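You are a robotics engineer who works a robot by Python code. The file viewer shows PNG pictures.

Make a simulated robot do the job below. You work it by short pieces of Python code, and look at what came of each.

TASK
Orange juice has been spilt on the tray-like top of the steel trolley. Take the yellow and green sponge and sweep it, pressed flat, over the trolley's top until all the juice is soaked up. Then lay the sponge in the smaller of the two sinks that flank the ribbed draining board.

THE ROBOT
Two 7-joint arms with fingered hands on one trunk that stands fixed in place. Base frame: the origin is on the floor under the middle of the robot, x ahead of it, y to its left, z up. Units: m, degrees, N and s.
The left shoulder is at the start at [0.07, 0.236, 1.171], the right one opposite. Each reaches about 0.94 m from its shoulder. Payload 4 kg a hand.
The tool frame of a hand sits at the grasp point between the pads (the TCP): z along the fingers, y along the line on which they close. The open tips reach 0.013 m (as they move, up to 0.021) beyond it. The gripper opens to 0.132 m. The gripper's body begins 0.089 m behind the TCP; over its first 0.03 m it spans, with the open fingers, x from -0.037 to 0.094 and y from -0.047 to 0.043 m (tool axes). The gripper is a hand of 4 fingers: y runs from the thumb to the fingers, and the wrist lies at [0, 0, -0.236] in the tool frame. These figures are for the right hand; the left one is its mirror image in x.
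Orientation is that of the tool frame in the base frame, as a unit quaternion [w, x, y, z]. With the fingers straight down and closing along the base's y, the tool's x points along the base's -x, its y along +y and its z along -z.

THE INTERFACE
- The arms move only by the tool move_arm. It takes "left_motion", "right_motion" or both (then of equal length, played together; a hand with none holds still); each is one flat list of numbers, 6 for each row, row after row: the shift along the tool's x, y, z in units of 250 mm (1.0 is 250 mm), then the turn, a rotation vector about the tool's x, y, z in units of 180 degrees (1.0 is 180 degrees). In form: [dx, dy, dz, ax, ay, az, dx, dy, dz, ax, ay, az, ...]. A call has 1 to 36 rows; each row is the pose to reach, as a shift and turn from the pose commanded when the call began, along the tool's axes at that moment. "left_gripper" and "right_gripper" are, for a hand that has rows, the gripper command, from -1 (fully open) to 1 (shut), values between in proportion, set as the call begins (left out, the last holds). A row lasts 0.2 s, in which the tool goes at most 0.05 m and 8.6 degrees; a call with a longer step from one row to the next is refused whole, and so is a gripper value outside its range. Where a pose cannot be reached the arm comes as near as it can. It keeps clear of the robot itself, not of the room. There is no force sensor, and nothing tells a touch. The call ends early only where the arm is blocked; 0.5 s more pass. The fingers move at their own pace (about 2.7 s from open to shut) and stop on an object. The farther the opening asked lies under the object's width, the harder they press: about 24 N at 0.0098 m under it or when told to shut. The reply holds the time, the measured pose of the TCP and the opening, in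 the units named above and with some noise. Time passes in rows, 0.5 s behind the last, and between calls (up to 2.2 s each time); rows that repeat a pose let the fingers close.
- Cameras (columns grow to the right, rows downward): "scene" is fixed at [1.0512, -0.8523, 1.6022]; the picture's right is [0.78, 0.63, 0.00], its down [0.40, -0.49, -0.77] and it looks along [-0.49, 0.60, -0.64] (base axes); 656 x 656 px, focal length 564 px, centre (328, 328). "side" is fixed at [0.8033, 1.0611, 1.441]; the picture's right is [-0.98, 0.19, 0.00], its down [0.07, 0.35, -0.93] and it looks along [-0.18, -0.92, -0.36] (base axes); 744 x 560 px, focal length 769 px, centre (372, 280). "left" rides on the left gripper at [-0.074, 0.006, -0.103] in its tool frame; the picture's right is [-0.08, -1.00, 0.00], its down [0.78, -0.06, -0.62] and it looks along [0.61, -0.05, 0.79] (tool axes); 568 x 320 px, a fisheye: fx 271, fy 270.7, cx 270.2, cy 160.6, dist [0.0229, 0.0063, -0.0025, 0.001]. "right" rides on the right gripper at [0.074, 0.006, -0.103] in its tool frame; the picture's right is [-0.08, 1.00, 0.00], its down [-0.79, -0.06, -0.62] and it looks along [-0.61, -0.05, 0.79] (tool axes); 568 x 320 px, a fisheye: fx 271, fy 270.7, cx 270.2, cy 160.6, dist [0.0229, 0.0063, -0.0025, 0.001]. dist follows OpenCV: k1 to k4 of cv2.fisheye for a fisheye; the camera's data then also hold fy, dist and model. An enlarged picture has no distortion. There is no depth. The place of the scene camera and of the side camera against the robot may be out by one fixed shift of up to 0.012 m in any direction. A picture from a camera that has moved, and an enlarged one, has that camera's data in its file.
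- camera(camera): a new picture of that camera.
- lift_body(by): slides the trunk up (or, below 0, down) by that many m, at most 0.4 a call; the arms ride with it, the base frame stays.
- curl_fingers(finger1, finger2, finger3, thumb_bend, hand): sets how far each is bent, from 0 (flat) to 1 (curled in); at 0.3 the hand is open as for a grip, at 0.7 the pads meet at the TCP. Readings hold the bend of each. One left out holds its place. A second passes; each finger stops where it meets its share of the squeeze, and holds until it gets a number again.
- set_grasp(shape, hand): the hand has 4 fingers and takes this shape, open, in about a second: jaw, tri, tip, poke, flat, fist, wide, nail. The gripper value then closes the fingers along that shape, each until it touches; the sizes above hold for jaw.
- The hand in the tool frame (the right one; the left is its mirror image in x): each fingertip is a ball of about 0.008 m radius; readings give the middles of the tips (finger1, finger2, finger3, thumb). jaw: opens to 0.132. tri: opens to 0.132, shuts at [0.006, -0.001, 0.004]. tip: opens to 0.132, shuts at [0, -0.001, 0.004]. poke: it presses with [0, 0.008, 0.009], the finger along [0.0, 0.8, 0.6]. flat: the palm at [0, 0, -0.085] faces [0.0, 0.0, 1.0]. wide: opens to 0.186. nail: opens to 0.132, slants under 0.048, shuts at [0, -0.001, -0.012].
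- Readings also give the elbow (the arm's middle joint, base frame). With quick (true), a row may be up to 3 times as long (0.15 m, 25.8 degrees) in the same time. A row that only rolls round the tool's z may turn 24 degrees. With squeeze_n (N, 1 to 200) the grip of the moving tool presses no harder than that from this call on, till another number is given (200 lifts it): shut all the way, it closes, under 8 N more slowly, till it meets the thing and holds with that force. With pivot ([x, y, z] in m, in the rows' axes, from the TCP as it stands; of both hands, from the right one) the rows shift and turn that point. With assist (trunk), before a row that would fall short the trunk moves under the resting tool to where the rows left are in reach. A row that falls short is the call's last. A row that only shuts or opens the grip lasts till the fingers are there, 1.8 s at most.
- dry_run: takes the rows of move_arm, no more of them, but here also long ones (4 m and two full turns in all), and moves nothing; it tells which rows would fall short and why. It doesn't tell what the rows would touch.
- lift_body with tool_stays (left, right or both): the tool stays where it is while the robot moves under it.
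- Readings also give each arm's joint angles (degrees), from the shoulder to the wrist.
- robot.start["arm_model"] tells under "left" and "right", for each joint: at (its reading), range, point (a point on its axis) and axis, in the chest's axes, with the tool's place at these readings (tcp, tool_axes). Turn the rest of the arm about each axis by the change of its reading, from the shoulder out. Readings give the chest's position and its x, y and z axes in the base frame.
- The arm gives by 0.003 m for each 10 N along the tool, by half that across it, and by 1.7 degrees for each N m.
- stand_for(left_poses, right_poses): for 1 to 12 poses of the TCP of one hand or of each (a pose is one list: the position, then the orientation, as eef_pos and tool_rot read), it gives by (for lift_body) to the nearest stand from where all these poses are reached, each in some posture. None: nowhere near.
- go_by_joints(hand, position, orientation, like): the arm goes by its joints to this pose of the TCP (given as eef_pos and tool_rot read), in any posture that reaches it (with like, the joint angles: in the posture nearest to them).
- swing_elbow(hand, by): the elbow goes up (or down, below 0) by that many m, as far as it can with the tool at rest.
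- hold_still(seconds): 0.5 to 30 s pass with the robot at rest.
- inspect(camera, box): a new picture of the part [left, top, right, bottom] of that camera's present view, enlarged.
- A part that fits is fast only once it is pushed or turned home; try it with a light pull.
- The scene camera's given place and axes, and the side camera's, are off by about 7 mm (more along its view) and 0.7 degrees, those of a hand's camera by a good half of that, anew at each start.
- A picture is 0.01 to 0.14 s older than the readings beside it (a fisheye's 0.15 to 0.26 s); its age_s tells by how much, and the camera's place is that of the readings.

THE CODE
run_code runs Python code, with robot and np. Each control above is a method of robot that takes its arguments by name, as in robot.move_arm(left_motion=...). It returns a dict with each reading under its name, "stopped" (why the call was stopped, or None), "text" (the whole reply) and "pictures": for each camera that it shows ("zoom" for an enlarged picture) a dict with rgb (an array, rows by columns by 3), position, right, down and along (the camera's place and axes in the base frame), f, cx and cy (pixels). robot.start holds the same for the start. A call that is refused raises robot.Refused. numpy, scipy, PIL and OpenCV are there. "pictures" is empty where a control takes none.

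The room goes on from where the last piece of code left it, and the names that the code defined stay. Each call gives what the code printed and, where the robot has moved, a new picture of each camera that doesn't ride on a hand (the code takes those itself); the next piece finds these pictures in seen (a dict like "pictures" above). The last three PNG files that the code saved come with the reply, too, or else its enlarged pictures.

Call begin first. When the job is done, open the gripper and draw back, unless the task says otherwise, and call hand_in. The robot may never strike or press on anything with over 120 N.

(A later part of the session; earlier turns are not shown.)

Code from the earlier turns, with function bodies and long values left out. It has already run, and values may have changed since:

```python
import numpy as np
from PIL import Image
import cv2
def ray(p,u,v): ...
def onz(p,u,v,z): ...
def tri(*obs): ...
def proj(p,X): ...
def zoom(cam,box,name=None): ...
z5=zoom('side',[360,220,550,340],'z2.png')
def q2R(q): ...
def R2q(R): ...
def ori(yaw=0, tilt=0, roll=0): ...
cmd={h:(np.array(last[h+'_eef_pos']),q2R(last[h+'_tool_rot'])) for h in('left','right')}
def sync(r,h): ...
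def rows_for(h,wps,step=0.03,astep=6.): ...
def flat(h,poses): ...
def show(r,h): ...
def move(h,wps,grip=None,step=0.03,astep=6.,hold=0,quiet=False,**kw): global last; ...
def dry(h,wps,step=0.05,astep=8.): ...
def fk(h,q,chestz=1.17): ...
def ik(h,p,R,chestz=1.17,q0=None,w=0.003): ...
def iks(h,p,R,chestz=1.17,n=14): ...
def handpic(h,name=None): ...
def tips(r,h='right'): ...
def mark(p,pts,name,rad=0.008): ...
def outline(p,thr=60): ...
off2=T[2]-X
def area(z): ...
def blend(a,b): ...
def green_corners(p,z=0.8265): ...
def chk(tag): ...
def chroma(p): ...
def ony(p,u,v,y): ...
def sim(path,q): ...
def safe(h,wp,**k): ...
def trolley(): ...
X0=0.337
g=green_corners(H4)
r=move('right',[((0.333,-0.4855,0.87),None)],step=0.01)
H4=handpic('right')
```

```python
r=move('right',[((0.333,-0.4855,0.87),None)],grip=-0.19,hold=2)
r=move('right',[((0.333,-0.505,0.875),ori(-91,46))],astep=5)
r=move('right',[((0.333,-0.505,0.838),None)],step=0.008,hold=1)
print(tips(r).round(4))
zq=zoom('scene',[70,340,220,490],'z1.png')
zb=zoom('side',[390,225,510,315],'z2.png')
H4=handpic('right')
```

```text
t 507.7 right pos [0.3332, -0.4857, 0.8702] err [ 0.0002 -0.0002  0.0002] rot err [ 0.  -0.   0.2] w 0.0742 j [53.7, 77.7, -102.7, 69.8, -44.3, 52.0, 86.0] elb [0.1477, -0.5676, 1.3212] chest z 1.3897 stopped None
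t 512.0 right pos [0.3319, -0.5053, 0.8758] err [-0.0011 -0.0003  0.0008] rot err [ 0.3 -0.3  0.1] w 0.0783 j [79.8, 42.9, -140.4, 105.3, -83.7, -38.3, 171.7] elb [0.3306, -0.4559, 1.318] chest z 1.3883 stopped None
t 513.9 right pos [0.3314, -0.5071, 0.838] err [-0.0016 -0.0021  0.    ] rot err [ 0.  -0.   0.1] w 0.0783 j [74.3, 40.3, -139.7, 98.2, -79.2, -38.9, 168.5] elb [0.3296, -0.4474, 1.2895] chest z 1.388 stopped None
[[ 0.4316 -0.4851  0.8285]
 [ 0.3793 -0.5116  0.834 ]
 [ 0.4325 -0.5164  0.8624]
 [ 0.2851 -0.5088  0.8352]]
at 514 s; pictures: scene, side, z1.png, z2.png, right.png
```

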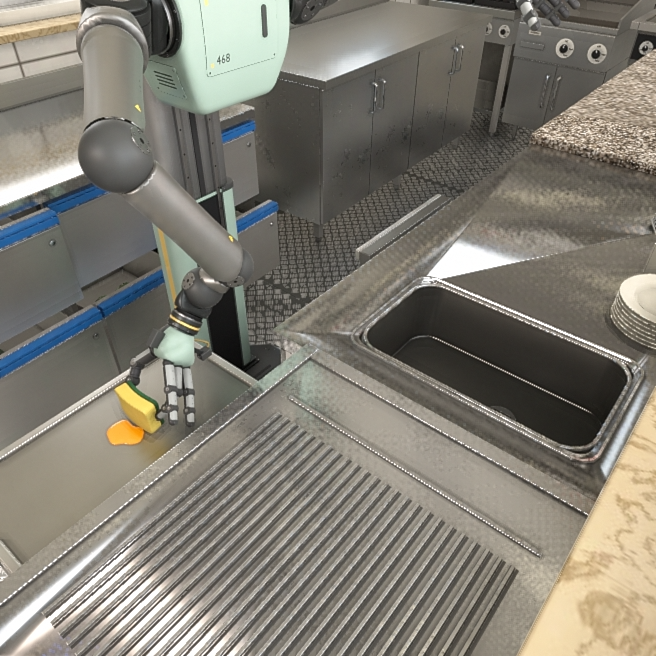

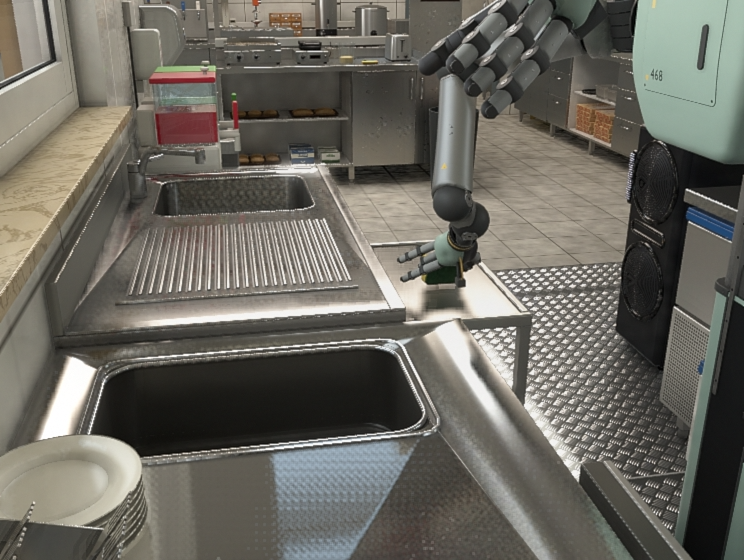

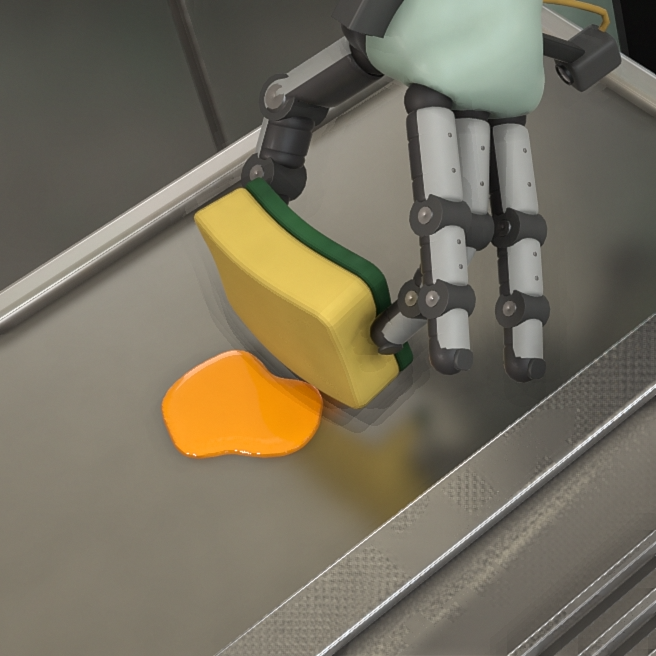

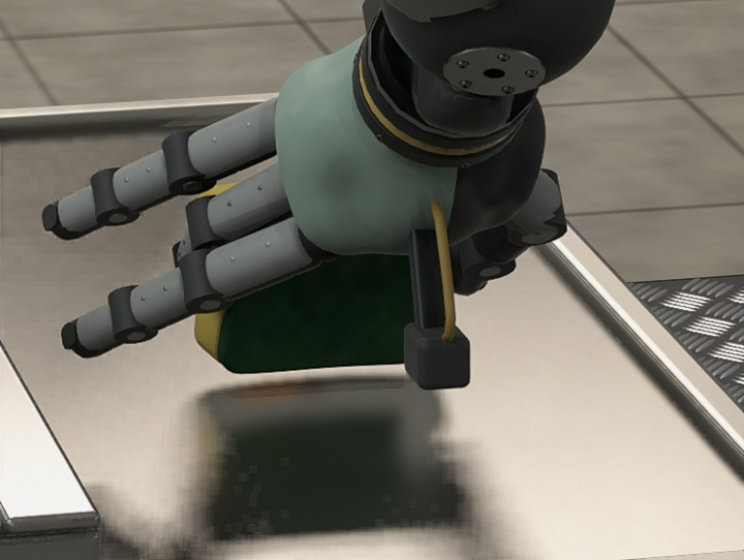

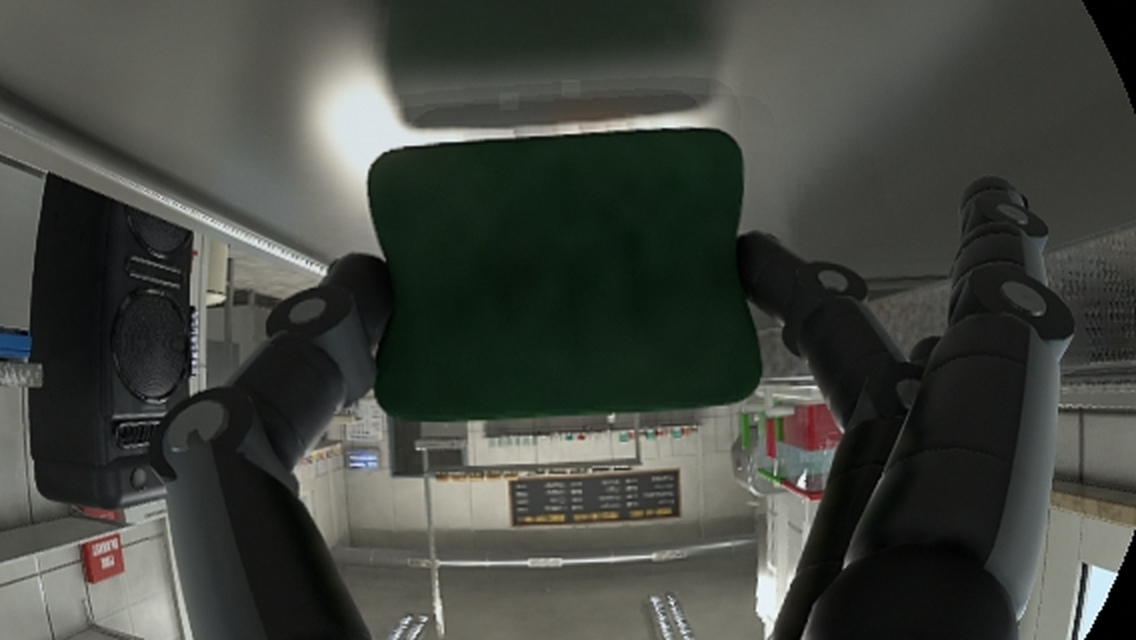

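```python
r=move('right',[((0.333,-0.505,0.8332),None)],hold=1)
r=move('right',[((0.333,-0.505,0.8332),None)],grip=-0.9,hold=6)
r=safe('right',[((0.333,-0.50,0.86),ori(-91,42)),((0.333,-0.50,0.89),ori(-91,30)),((0.333,-0.51,0.89),ori(-91,-54))],step=0.012,astep=6)
zq=zoom('scene',[70,340,220,490],'z1.png')
zb=zoom('side',[390,225,510,315],'z2.png')
H4=handpic('right')
```

```text
t 514.5 right pos [0.3306, -0.5059, 0.8323] err [-0.0024 -0.0009 -0.0009] rot err [ 0.2 -0.1  0.1] w 0.0783 j [73.6, 40.0, -139.6, 97.2, -78.6, -39.0, 168.2] elb [0.3257, -0.442, 1.2821] chest z 1.388 stopped None
t 516.8 right pos [0.3306, -0.5057, 0.8326] err [-0.0024 -0.0007 -0.0006] rot err [0.1 0.  0.2] w 0.1257 j [73.6, 40.0, -139.6, 97.3, -78.6, -39.0, 168.2] elb [0.3292, -0.4427, 1.2878] chest z 1.388 stopped None
t 521.8 right pos [0.3316, -0.5109, 0.8901] err [-0.0014 -0.0009  0.0001] rot err [ 0.4 -0.1  0.1] w 0.1257 j [60.7, 71.4, -120.6, 55.1, -36.4, 74.9, 86.2] elb [0.1823, -0.5545, 1.3097] chest z 1.3903 stopped None
at 522 s; pictures: scene, side, z1.png, z2.png, right.png
```

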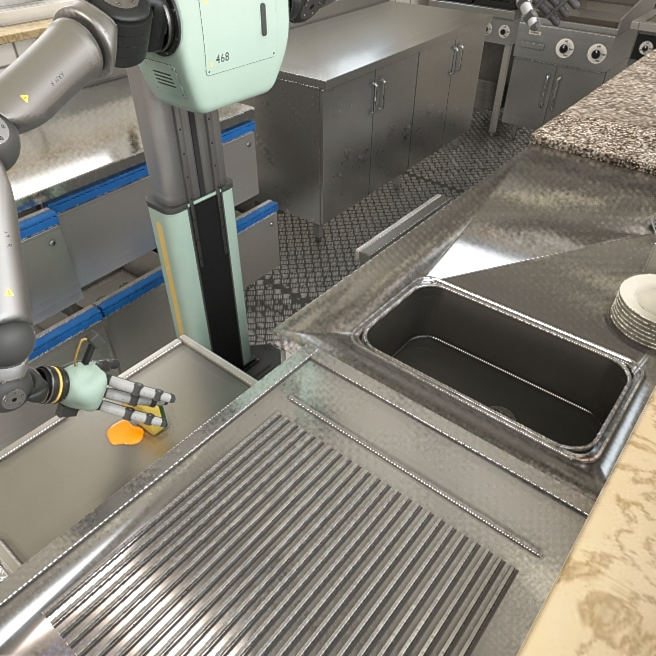

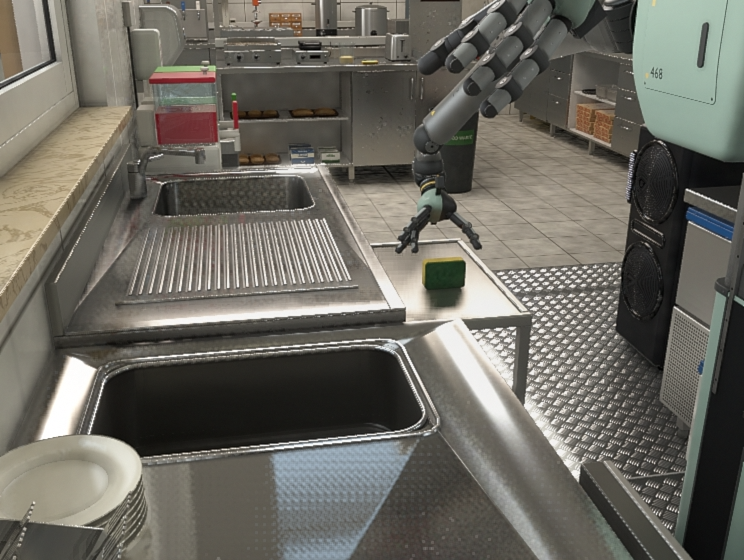

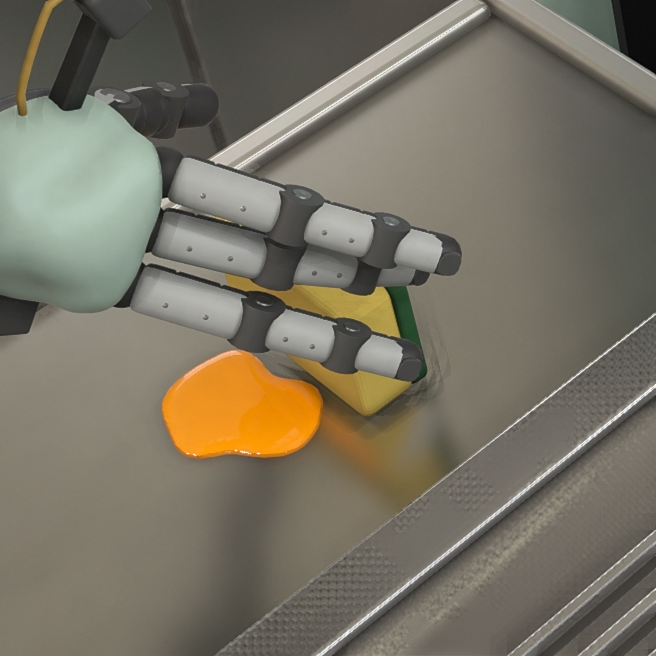

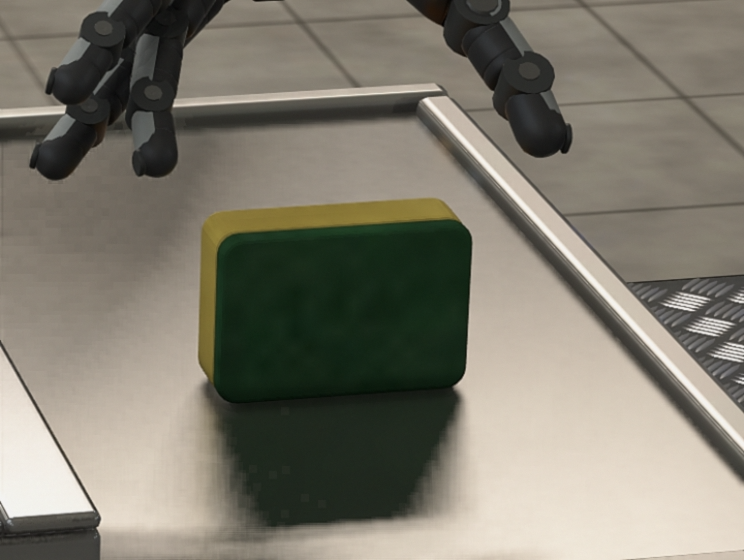

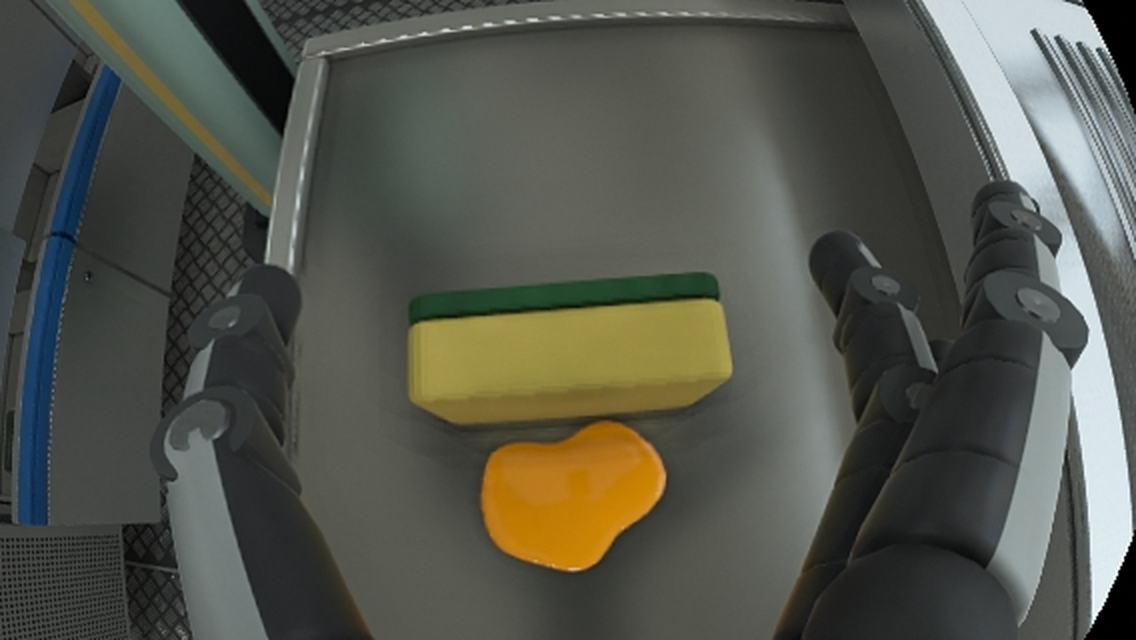

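```python
C=np.array([onz(H4,u/2,v/2,0.86) for u,v in [(409,297),(717,271),(732,370),(409,396)]]);print(C.round(4),C.mean(0))
print('scene bottom corners',onz(zq,367,417,0.797)+off2,onz(zq,429,378,0.797)+off2)
yc=((onz(zq,367,417,0.797)+off2)[1]+(onz(zq,429,378,0.797)+off2)[1])/2;print(yc)
ty=(yc+C.mean(0)[1]-0.003)/2-0.004-0.004
tx=C.mean(0)[0]+0.002
r=safe('right',[((tx,ty,0.875),ori(-90,-54)),((tx,ty,0.832),None)],step=0.008,hold=1)
print(tips(r).round(4))
r=move('right',[((tx,ty,0.832),None)],grip=-0.16,hold=7)
r=move('right',[((tx,ty,0.875),None)],step=0.01)
H5=handpic('right','z1.png')
r=safe('right',[((tx,-0.485,0.875),ori(-90,36))],astep=5)
r=safe('right',[((tx,-0.485,0.835),None)],step=0.008,hold=1)
print(tips(r).round(4))
zq=zoom('scene',[70,340,220,490],'z2.png')
H4=handpic('right')
```

```text
[[ 0.2912 -0.4966  0.86  ]
 [ 0.3838 -0.4961  0.86  ]
 [ 0.3836 -0.5262  0.86  ]
 [ 0.2912 -0.5265  0.86  ]] [ 0.3374757  -0.51134983  0.86      ]
scene bottom corners [ 0.37913672 -0.53005132  0.7963    ] [ 0.3823175  -0.50023243  0.7963    ]
-0.5151418743498916
t 524.0 right pos [0.3393, -0.523, 0.8308] err [-0.0002 -0.0003 -0.0012] rot err [0.1 0.1 0. ] w 0.1257 j [46.3, 58.3, -116.5, 32.5, -26.1, 85.6, 90.6] elb [0.2085, -0.515, 1.2349] chest z 1.3887 stopped None
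[[ 0.4411 -0.519   0.8561]
 [ 0.4103 -0.5188  0.8284]
 [ 0.4413 -0.546   0.8196]
 [ 0.2675 -0.5197  0.8287]]
t 526.9 right pos [0.3394, -0.523, 0.8311] err [-0.0001 -0.0003 -0.0009] rot err [0.1 0.1 0. ] w 0.0702 j [46.4, 58.4, -116.5, 32.7, -26.2, 85.5, 90.5] elb [0.2077, -0.5149, 1.2365] chest z 1.3887 stopped None
t 528.4 right pos [0.3376, -0.523, 0.8753] err [-0.0019 -0.0003  0.0003] rot err [ 0.1 -0.1 -0. ] w 0.0711 j [58.1, 66.7, -122.3, 46.8, -33.4, 80.1, 86.7] elb [0.1981, -0.5435, 1.2871] chest z 1.3887 stopped None
t 532.7 right pos [0.3388, -0.484, 0.8768] err [-0.0007  0.001   0.0018] rot err [-0.1 -0.1  0.4] w 0.0711 j [72.3, 56.1, -121.0, 108.1, -83.4, -43.5, 156.0] elb [0.2708, -0.5077, 1.3101] chest z 1.3926 stopped None
t 534.6 right pos [0.3384, -0.4843, 0.8352] err [-0.0011  0.0007  0.0002] rot err [-0.1  0.1  0.3] w 0.0711 j [67.5, 53.3, -121.2, 101.6, -76.8, -44.9, 151.8] elb [0.2738, -0.4987, 1.2921] chest z 1.3926 stopped None
[[ 0.4388 -0.4589  0.8305]
 [ 0.3799 -0.4873  0.8302]
 [ 0.4395 -0.4959  0.8572]
 [ 0.2904 -0.4871  0.8322]]
at 535 s; pictures: scene, side, z1.png, z2.png, right.png
```

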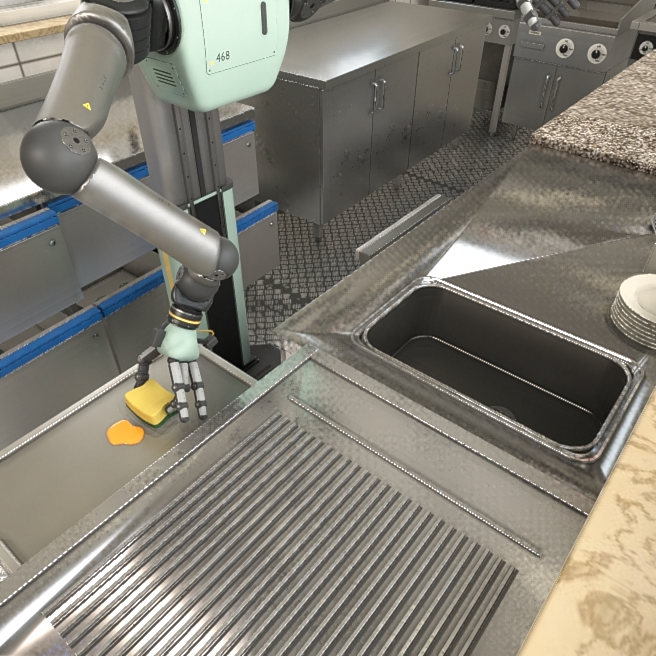

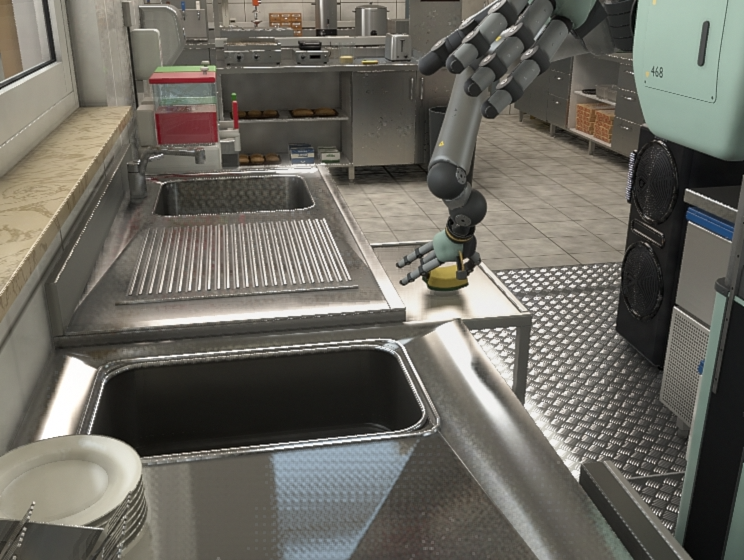

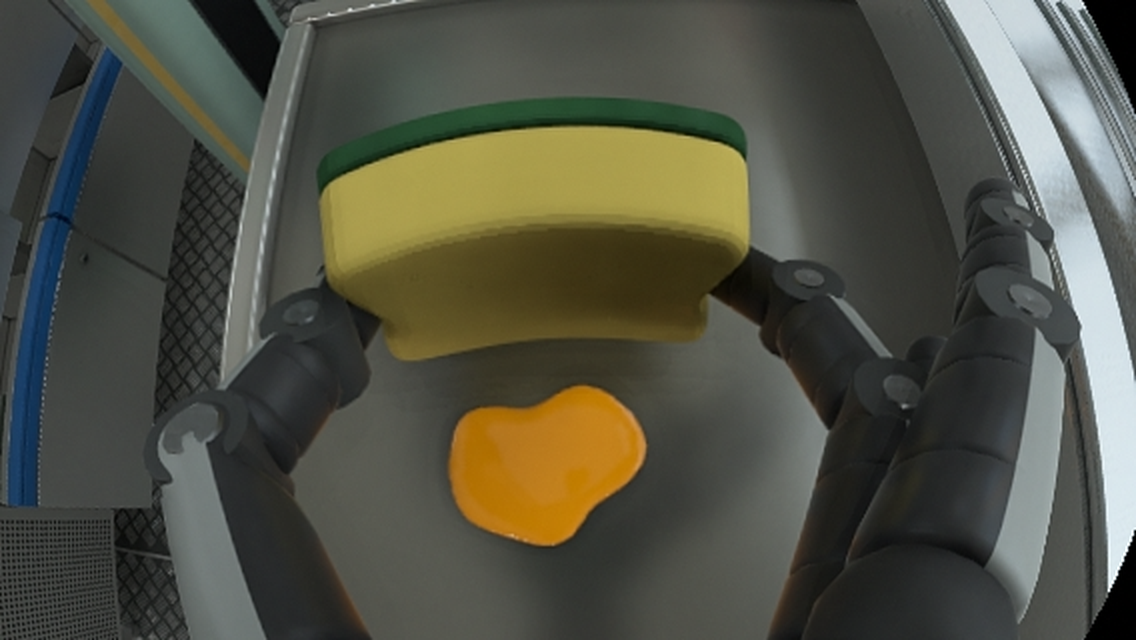

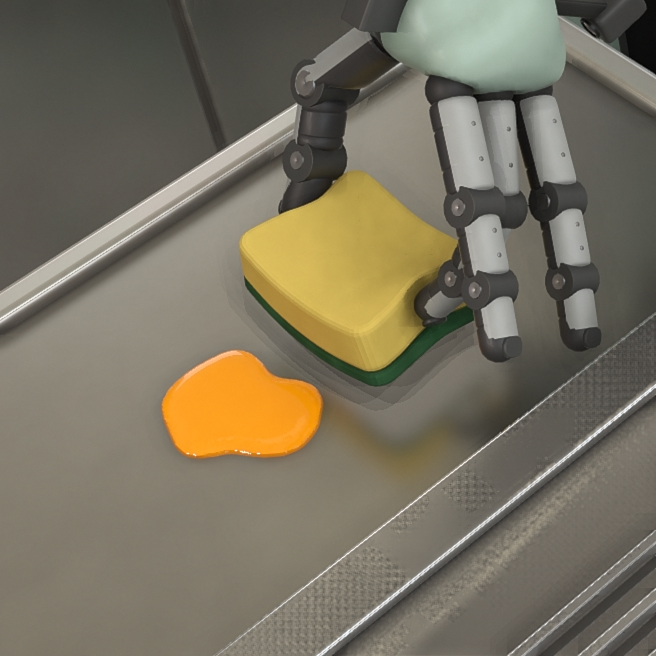

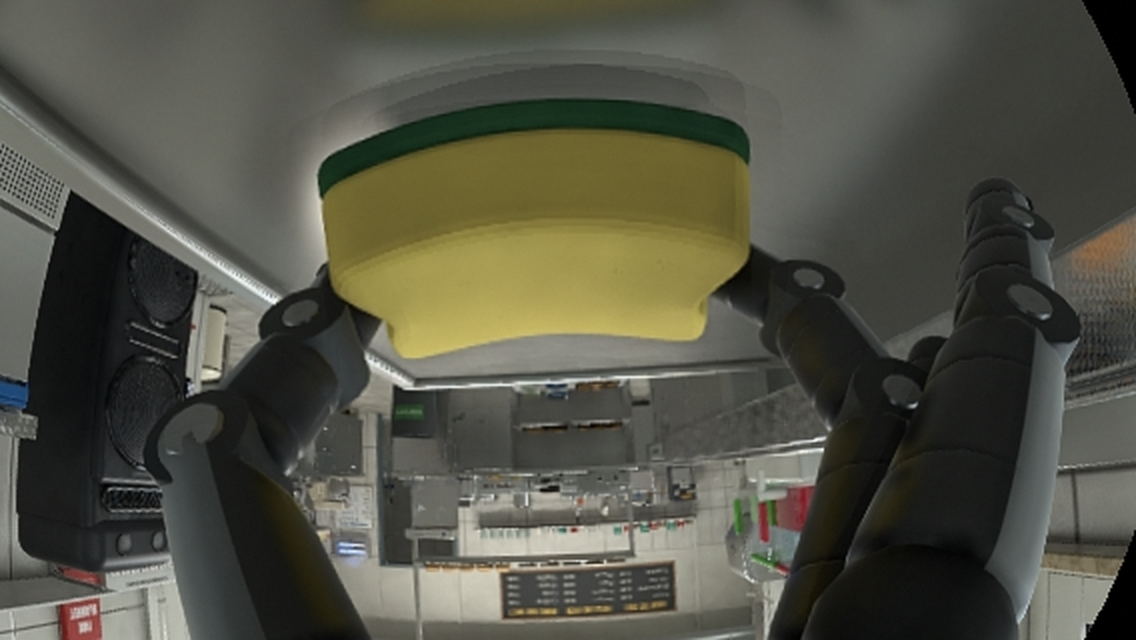

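```python
r=move('right',[((tx,-0.485,0.8255),None)],step=0.005,hold=1)
r=move('right',[((tx,-0.485,0.8255),None)],grip=-0.9,hold=6)
r=safe('right',[((tx,-0.48,0.875),ori(-90,30))],step=0.012)
r=safe('right',[((tx,-0.485,0.88),ori(-90,0)),((0.336,-0.487,0.88),ori(0,0))],astep=7)
r=robot.set_grasp(shape='jaw',hand='right')
r=move('right',[((0.336,-0.487,0.87),None)],grip=-0.4,hold=3)
def yellow_rect(p,z=0.8265):
    a=p['rgb'].astype(int);m=((a[...,0]-a[...,2])>45)&((a[...,0]-a[...,1])<32)&(a[...,1]>90)
    m=cv2.morphologyEx(m.astype(np.uint8),cv2.MORPH_OPEN,np.ones((3,3)))
    c=max(cv2.findContours(m,cv2.RETR_EXTERNAL,cv2.CHAIN_APPROX_NONE)[0],key=cv2.contourArea)[:,0,:]
    return cv2.minAreaRect(np.array([onz(p,u,v,z)[:2] for u,v in c[::2]],np.float32)*1000)
H4=handpic('right');print(yellow_rect(H4))
zq=zoom('scene',[70,340,220,490],'z2.png')
```

```text
t 535.3 right pos [0.3376, -0.4855, 0.8258] err [-0.0019 -0.0005  0.0003] rot err [-0.1  0.1  0.2] w 0.0711 j [66.3, 52.5, -121.3, 99.8, -75.1, -45.1, 150.6] elb [0.2741, -0.496, 1.2845] chest z 1.3926 stopped None
t 537.7 right pos [0.3376, -0.4853, 0.8261] err [-0.0019 -0.0003  0.0006] rot err [-0.1  0.1  0.3] w 0.1249 j [66.3, 52.6, -121.3, 99.9, -75.1, -45.1, 150.6] elb [0.2741, -0.496, 1.2845] chest z 1.3926 stopped None
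t 539.1 right pos [0.3373, -0.4812, 0.8753] err [-0.0022 -0.0012  0.0003] rot err [-0.3  0.1  0.1] w 0.1249 j [74.7, 61.8, -120.6, 110.9, -76.8, -41.1, 147.4] elb [0.2492, -0.5295, 1.3259] chest z 1.3903 stopped None
t 543.1 right pos [0.3336, -0.4892, 0.8802] err [-0.0024 -0.0022  0.0002] rot err [0.1 0.3 0.1] w 0.1249 j [75.5, 84.3, -114.0, 106.6, -53.2, -11.5, 18.7] elb [0.1282, -0.578, 1.3661] chest z 1.3934 stopped None
t 545.3 right pos [0.3339, -0.4863, 0.8702] err [-0.0021  0.0007  0.0002] rot err [0.1 0.3 0. ] w 0.0954 j [74.2, 83.3, -114.5, 105.5, -51.4, -11.6, 18.6] elb [0.1315, -0.5788, 1.3657] chest z 1.3934 stopped None
((327.3902893066406, -489.6042785644531), (63.615760803222656, 94.85904693603516), 89.06639862060547)
at 545 s; pictures: scene, side, right.png, z2.png
```

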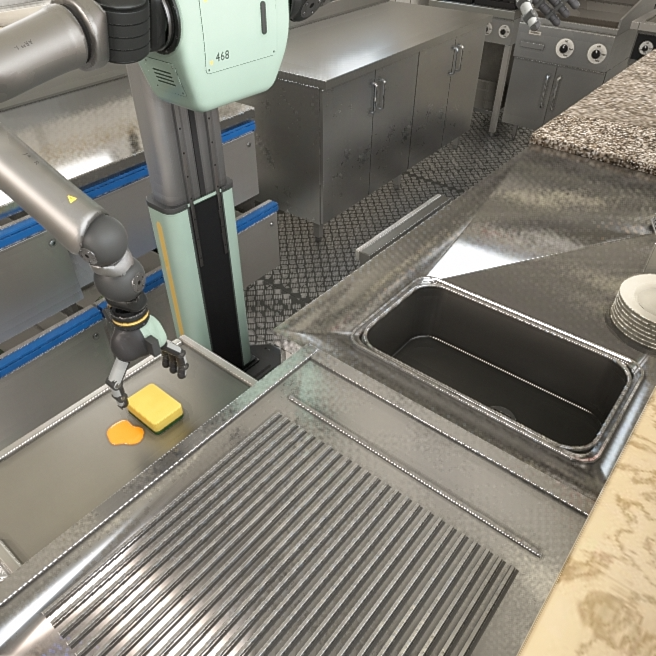

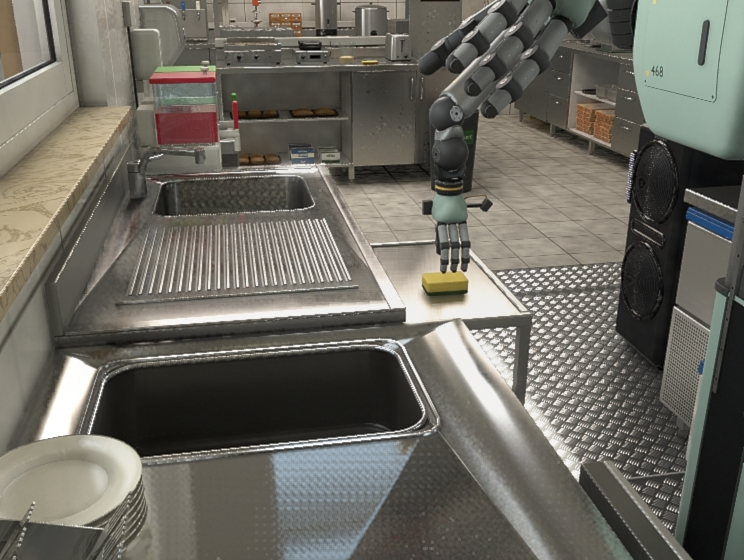

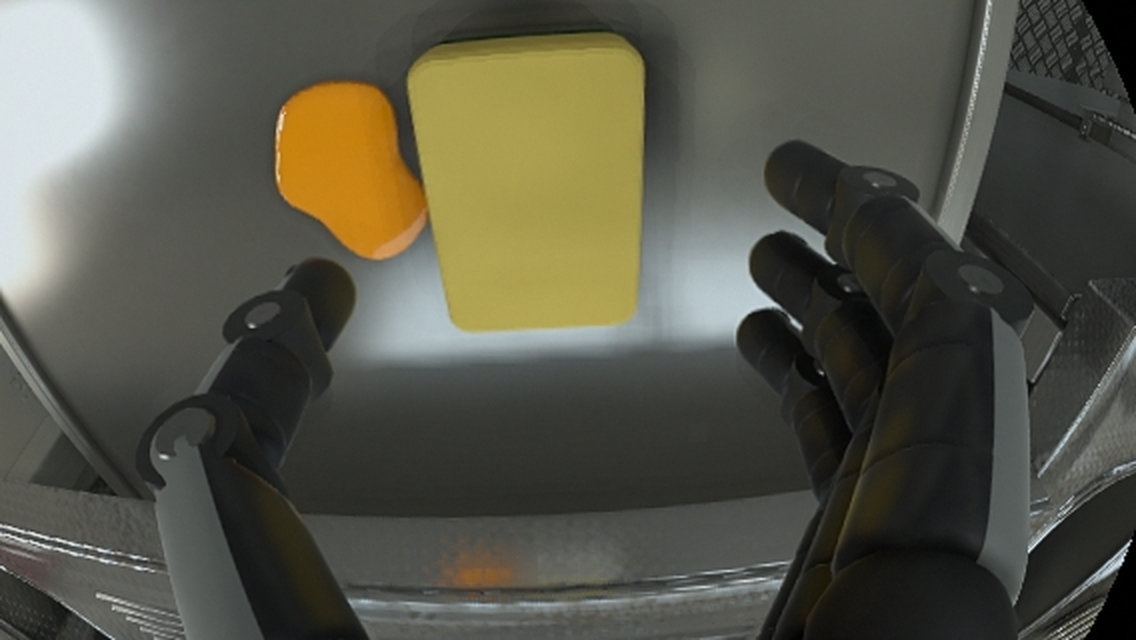

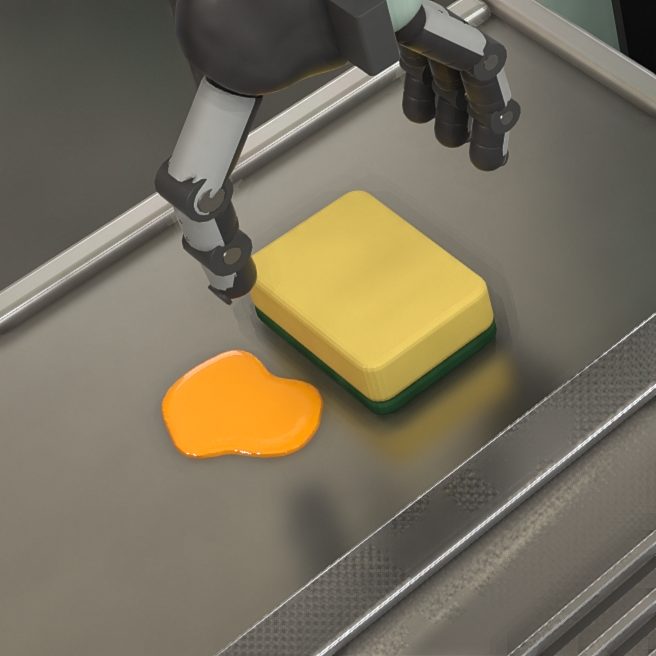

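```python
zy=zoom('scene',[120,375,190,445]);a=zy['rgb'].astype(float);m=a[250:330,300:400].mean((0,1))
Image.fromarray(np.hstack([zy['rgb'],np.clip((a-m)*6+128,0,255).astype(np.uint8)])).save('z1.png')
r=move('right',[((0.335,-0.49,0.8215),ori(-1,0))],step=0.01,hold=1)
r=move('right',[((0.335,-0.49,0.8215),None)],grip=0.34,hold=7)
for z in (0.817,0.814):
    wp=[((0.335,-0.48,z),None)]
    for i in range(2): wp+=[((0.335,-0.655,z),None),((0.335,-0.455,z),None)]
    r=move('right',wp,step=0.009)
    a=chk(('green',z))
Image.fromarray(a['rgb']).save('z2.png')
H4=handpic('right')
```

```text
t 547.3 right pos [0.3347, -0.4897, 0.8215] err [-0.0003  0.0003  0.    ] rot err [ 0.   0.1 -0.1] w 0.0917 j [73.2, 77.6, -122.7, 99.4, -41.6, -10.6, 19.2] elb [0.1603, -0.57, 1.3472] chest z 1.3938 stopped None
t 551.4 right pos [0.3342, -0.4893, 0.8217] err [-0.0008  0.0007  0.0002] rot err [ 0.   0.1 -0.1] w 0.0444 j [73.2, 77.6, -122.7, 99.5, -41.6, -10.7, 19.2] elb [0.1603, -0.57, 1.3472] chest z 1.3939 stopped None
t 570.8 right pos [0.3338, -0.4573, 0.8173] err [-0.0012 -0.0023  0.0003] rot err [-0.2  0.  -0.3] w 0.0446 j [71.0, 75.3, -120.8, 102.6, -42.0, -14.4, 23.5] elb [0.1739, -0.5624, 1.3406] chest z 1.3921 stopped None
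('green', 0.817) (45485, array([251.5, 163. ,  38.9]))
t 590.5 right pos [0.3338, -0.4573, 0.8162] err [-0.0012 -0.0023  0.0022] rot err [-0.2  0.  -0.1] w 0.0446 j [67.7, 75.6, -116.9, 102.2, -42.9, -14.7, 22.8] elb [0.1694, -0.564, 1.3368] chest z 1.3912 stopped None
('green', 0.814) (45475, array([251.5, 163.1,  39. ]))
at 590 s; pictures: scene, side, z1.png, z2.png, right.png
```

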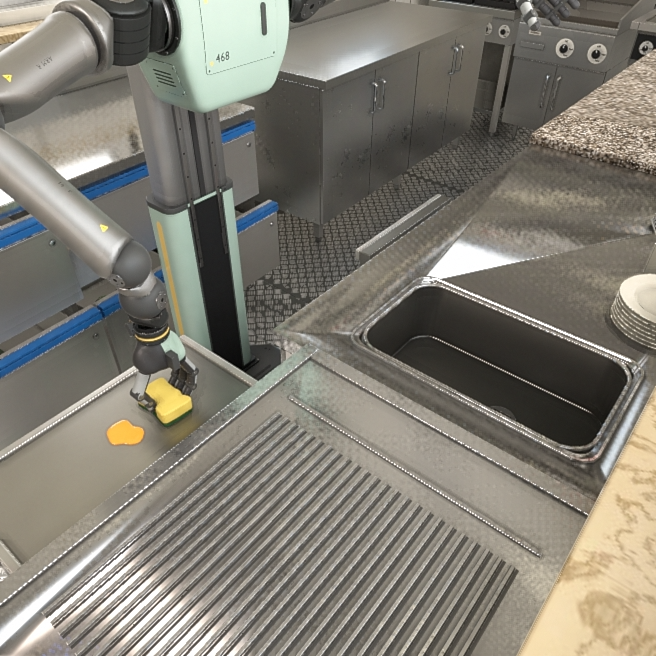

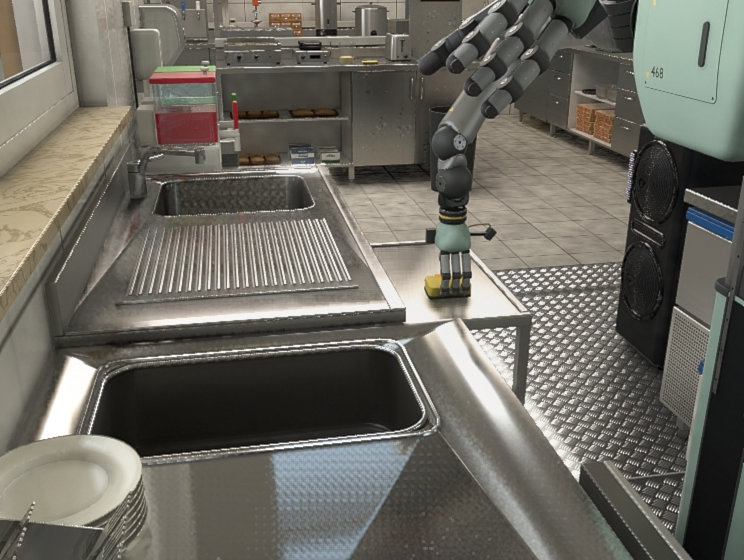

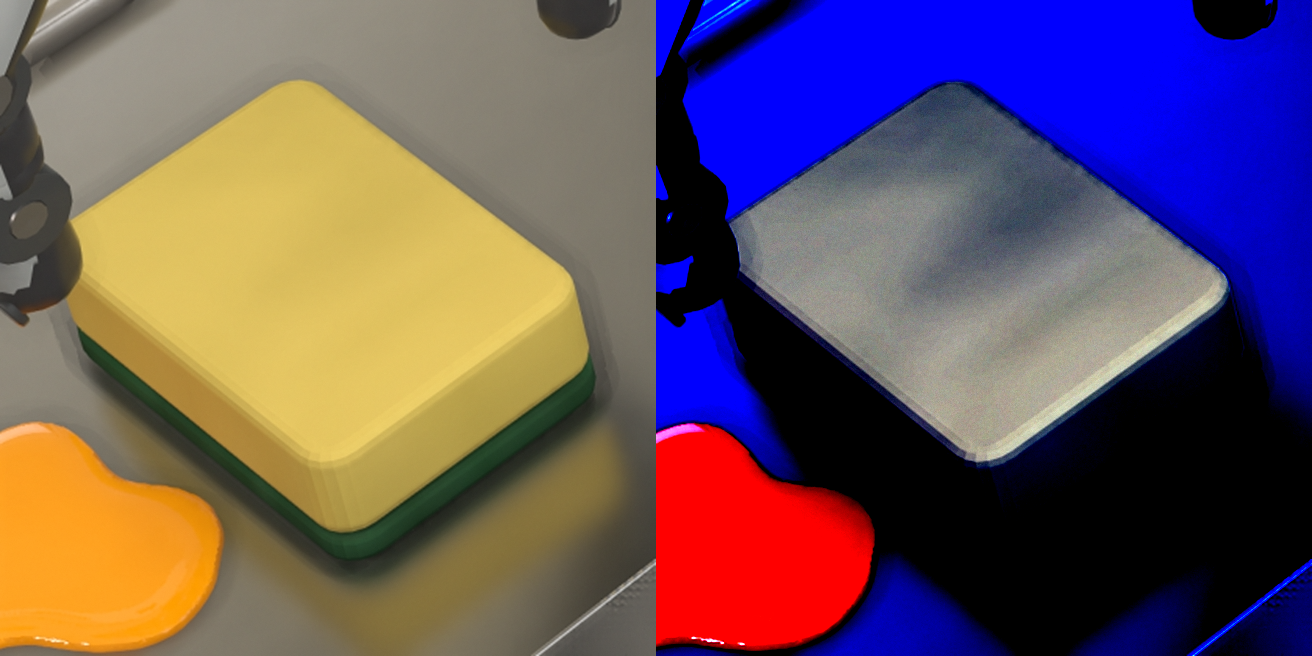

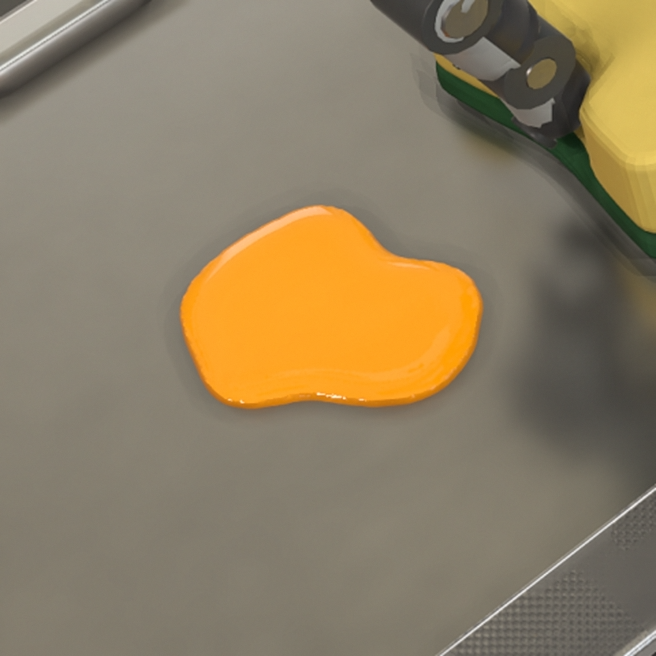

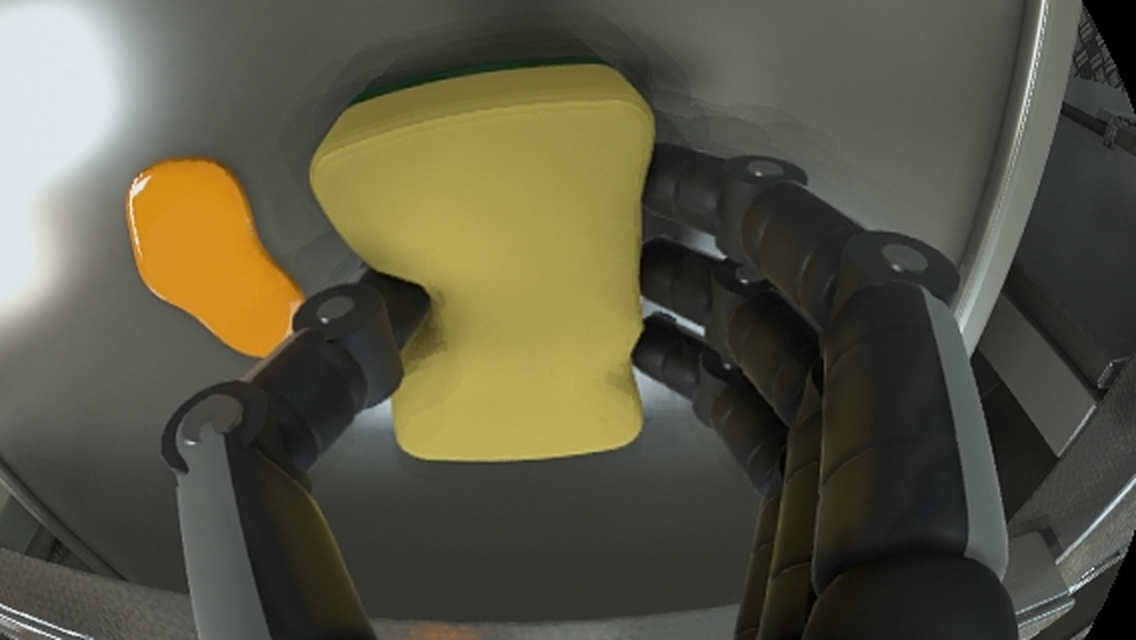

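```python
r=move('right',[((0.335,-0.482,0.814),None),((0.335,-0.482,0.8215),None)],step=0.008)
r=move('right',[((0.335,-0.482,0.8215),None)],grip=-0.4,hold=4)
r=move('right',[((0.335,-0.482,0.875),None)],step=0.012)
H4=handpic('right');g=yellow_rect(H4);print(g)
sx,sy=g[0][0]/1000+0.006,g[0][1]/1000-0.001
ang=(g[2]+45)%90-45;print(sx,sy,ang)
r=safe('right',[((sx,sy,0.885),ori(-90+ang,0))],astep=7)
r=robot.set_grasp(shape='tip',hand='right')
r=safe('right',[((sx+0.001,sy-0.0035,0.87),ori(-90+ang,-44))],astep=6)
r=move('right',[((sx+0.001,sy-0.0035,0.8225),None)],step=0.008,hold=1)
r=move('right',[((sx+0.001,sy-0.0035,0.8225),None)],grip=-0.17,hold=7)
r=move('right',[((sx+0.001,sy-0.0035,0.87),None)],step=0.01)
zb=zoom('side',[390,225,510,315],'z2.png')
H4=handpic('right')
```

```text
t 592.0 right pos [0.3337, -0.4818, 0.8215] err [-0.0013  0.0002  0.    ] rot err [ 0.1  0.1 -0.1] w 0.0445 j [68.0, 77.9, -116.0, 100.4, -43.4, -12.1, 19.4] elb [0.1584, -0.5691, 1.3402] chest z 1.3928 stopped None
t 593.9 right pos [0.3351, -0.4838, 0.8215] err [ 0.0001 -0.0018  0.    ] rot err [ 0.   0.1 -0.1] w 0.0885 j [67.9, 77.9, -116.0, 100.2, -43.3, -12.0, 19.3] elb [0.1614, -0.5707, 1.3383] chest z 1.3929 stopped None
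t 595.4 right pos [0.3342, -0.4826, 0.8747] err [-0.0008 -0.0006 -0.0003] rot err [ 0.   0.  -0.1] w 0.0885 j [72.6, 84.1, -111.6, 107.3, -52.7, -12.5, 20.4] elb [0.1299, -0.5783, 1.3622] chest z 1.3929 stopped None
((327.4450988769531, -483.9326477050781), (64.69097900390625, 96.9006118774414), 88.85065460205078)
0.3334450988769531 -0.4849326477050781 -1.1493453979492188
t 598.3 right pos [0.3301, -0.4861, 0.8853] err [-0.0033 -0.0012  0.0003] rot err [ 0.1  0.2 -0.1] w 0.0885 j [69.4, 85.3, -106.8, 107.8, -54.4, -12.1, 110.1] elb [0.121, -0.5791, 1.3673] chest z 1.3949 stopped None
t 602.1 right pos [0.3334, -0.489, 0.8702] err [-0.001  -0.0006  0.0002] rot err [-0.  -0.1  0.2] w 0.1322 j [64.0, 77.2, -117.8, 70.4, -36.2, 54.1, 91.1] elb [0.157, -0.5684, 1.3304] chest z 1.3909 stopped None
t 603.7 right pos [0.3327, -0.4883, 0.8215] err [-0.0017  0.0001 -0.001 ] rot err [0.2 0.2 0.1] w 0.1322 j [53.6, 70.6, -114.7, 61.7, -27.3, 57.1, 94.7] elb [0.1778, -0.5534, 1.2971] chest z 1.3909 stopped None
t 606.6 right pos [0.3329, -0.4881, 0.822] err [-0.0015  0.0003 -0.0005] rot err [0.2 0.2 0.1] w 0.0702 j [53.7, 70.6, -114.7, 61.8, -27.4, 57.0, 94.7] elb [0.1778, -0.5534, 1.2971] chest z 1.3909 stopped None
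t 608.0 right pos [0.3332, -0.4893, 0.8682] err [-0.0012 -0.0009 -0.0018] rot err [0.1 0.  0. ] w 0.0697 j [62.3, 77.1, -115.7, 70.0, -37.0, 54.0, 90.8] elb [0.1551, -0.5679, 1.3318] chest z 1.3909 stopped None
at 608 s; pictures: scene, side, z2.png, right.png
```

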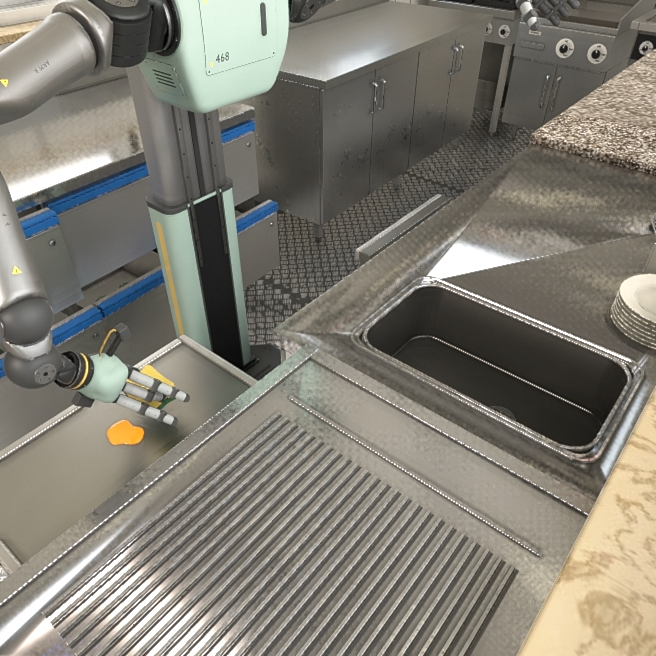

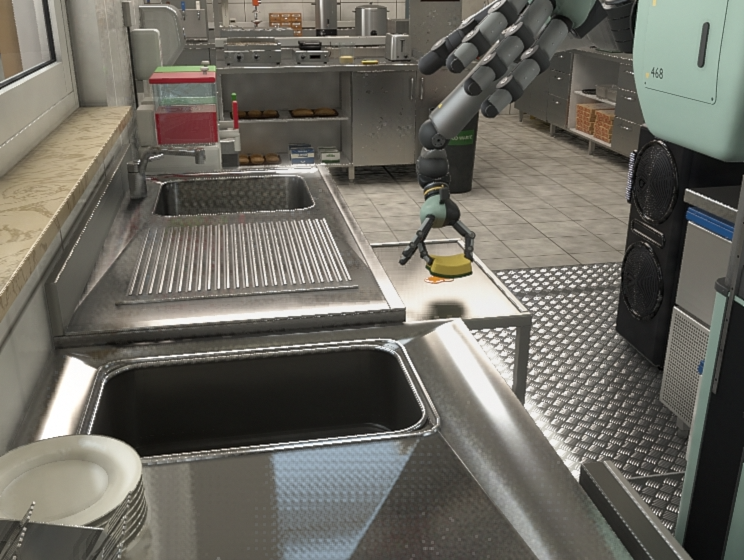

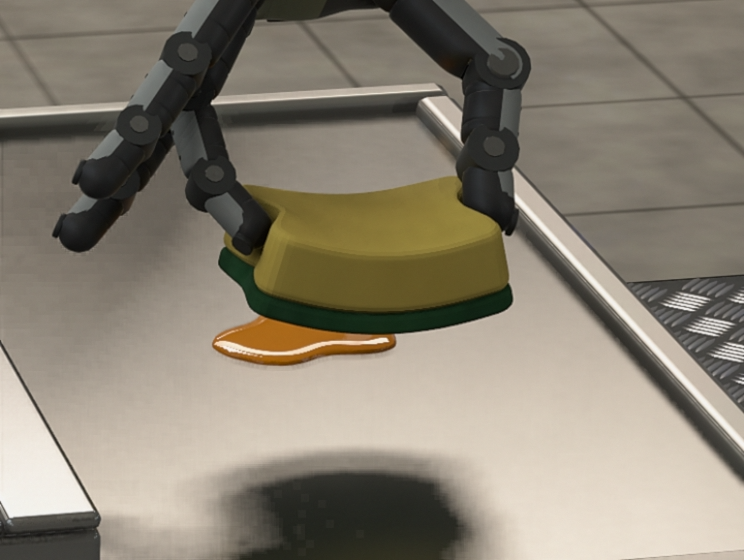

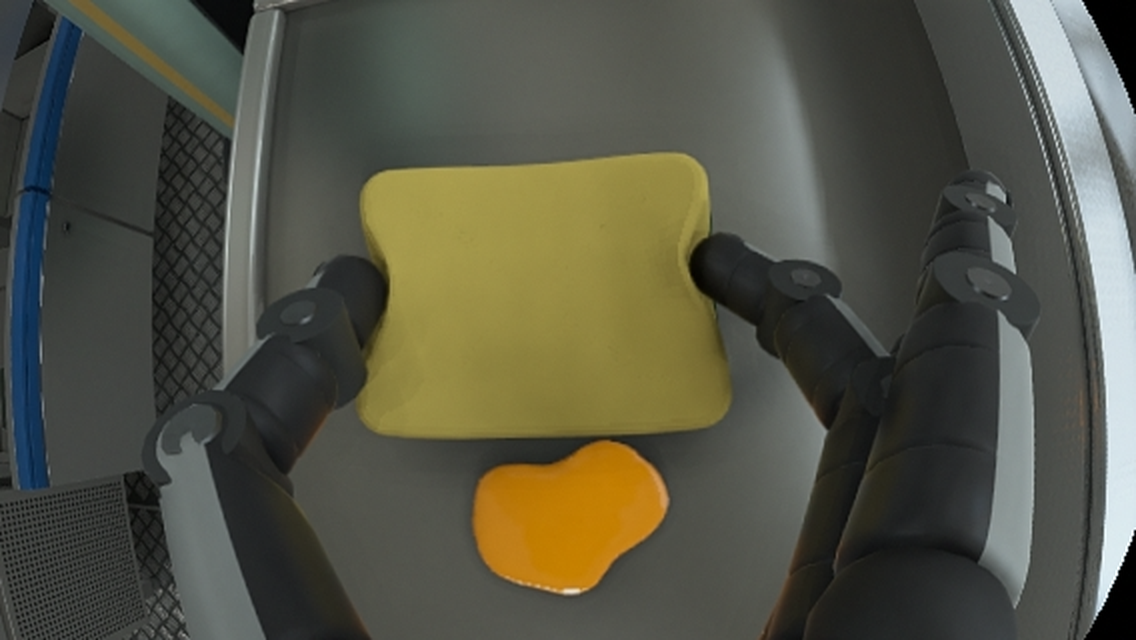

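```python
r=move('right',[(cmd['right'][0],None)],grip=-0.22,hold=2)
r=safe('right',[((0.334,-0.50,0.875),ori(-91,46))],astep=5)
r=safe('right',[((0.334,-0.50,0.830),None)],step=0.008,hold=1)
H4=handpic('right','z1.png')
r=move('right',[((0.334,-0.50,0.830),None)],grip=-0.9,hold=6)
r=safe('right',[((0.334,-0.495,0.86),ori(-91,42)),((0.334,-0.495,0.89),ori(-91,30)),((0.334,-0.505,0.89),ori(-91,-54))],step=0.012,astep=6)
zq=zoom('scene',[70,340,220,490],'z2.png')
H4=handpic('right')
```

```text
t 610.3 right pos [0.3329, -0.4895, 0.8682] err [-0.0015 -0.0011 -0.0018] rot err [0.2 0.1 0.1] w 0.0726 j [62.3, 77.1, -115.8, 69.9, -37.1, 54.2, 90.7] elb [0.1551, -0.5679, 1.3318] chest z 1.3909 stopped None
t 614.7 right pos [0.3316, -0.5002, 0.8758] err [-0.0024 -0.0002  0.0008] rot err [ 0.2 -0.1  0.1] w 0.0752 j [78.5, 42.0, -139.3, 104.3, -84.1, -38.0, 172.0] elb [0.3313, -0.4525, 1.3166] chest z 1.3943 stopped None
t 617.0 right pos [0.3319, -0.5006, 0.8302] err [-0.0021 -0.0006  0.0002] rot err [ 0.2 -0.1  0.1] w 0.0752 j [72.5, 39.2, -138.9, 96.3, -78.6, -39.0, 168.3] elb [0.3315, -0.4394, 1.2831] chest z 1.3919 stopped None
t 619.4 right pos [0.3319, -0.5006, 0.8302] err [-0.0021 -0.0006  0.0002] rot err [ 0.2 -0.1  0.1] w 0.1249 j [72.5, 39.2, -138.9, 96.3, -78.6, -39.0, 168.3] elb [0.3315, -0.4394, 1.2831] chest z 1.3919 stopped None
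t 624.6 right pos [0.333, -0.5067, 0.8901] err [-0.001  -0.0017  0.0001] rot err [ 0.2 -0.1  0.1] w 0.1249 j [60.6, 71.3, -120.9, 56.1, -34.2, 74.0, 88.1] elb [0.1809, -0.5577, 1.3137] chest z 1.3956 stopped None
at 625 s; pictures: scene, side, z1.png, z2.png, right.png
```

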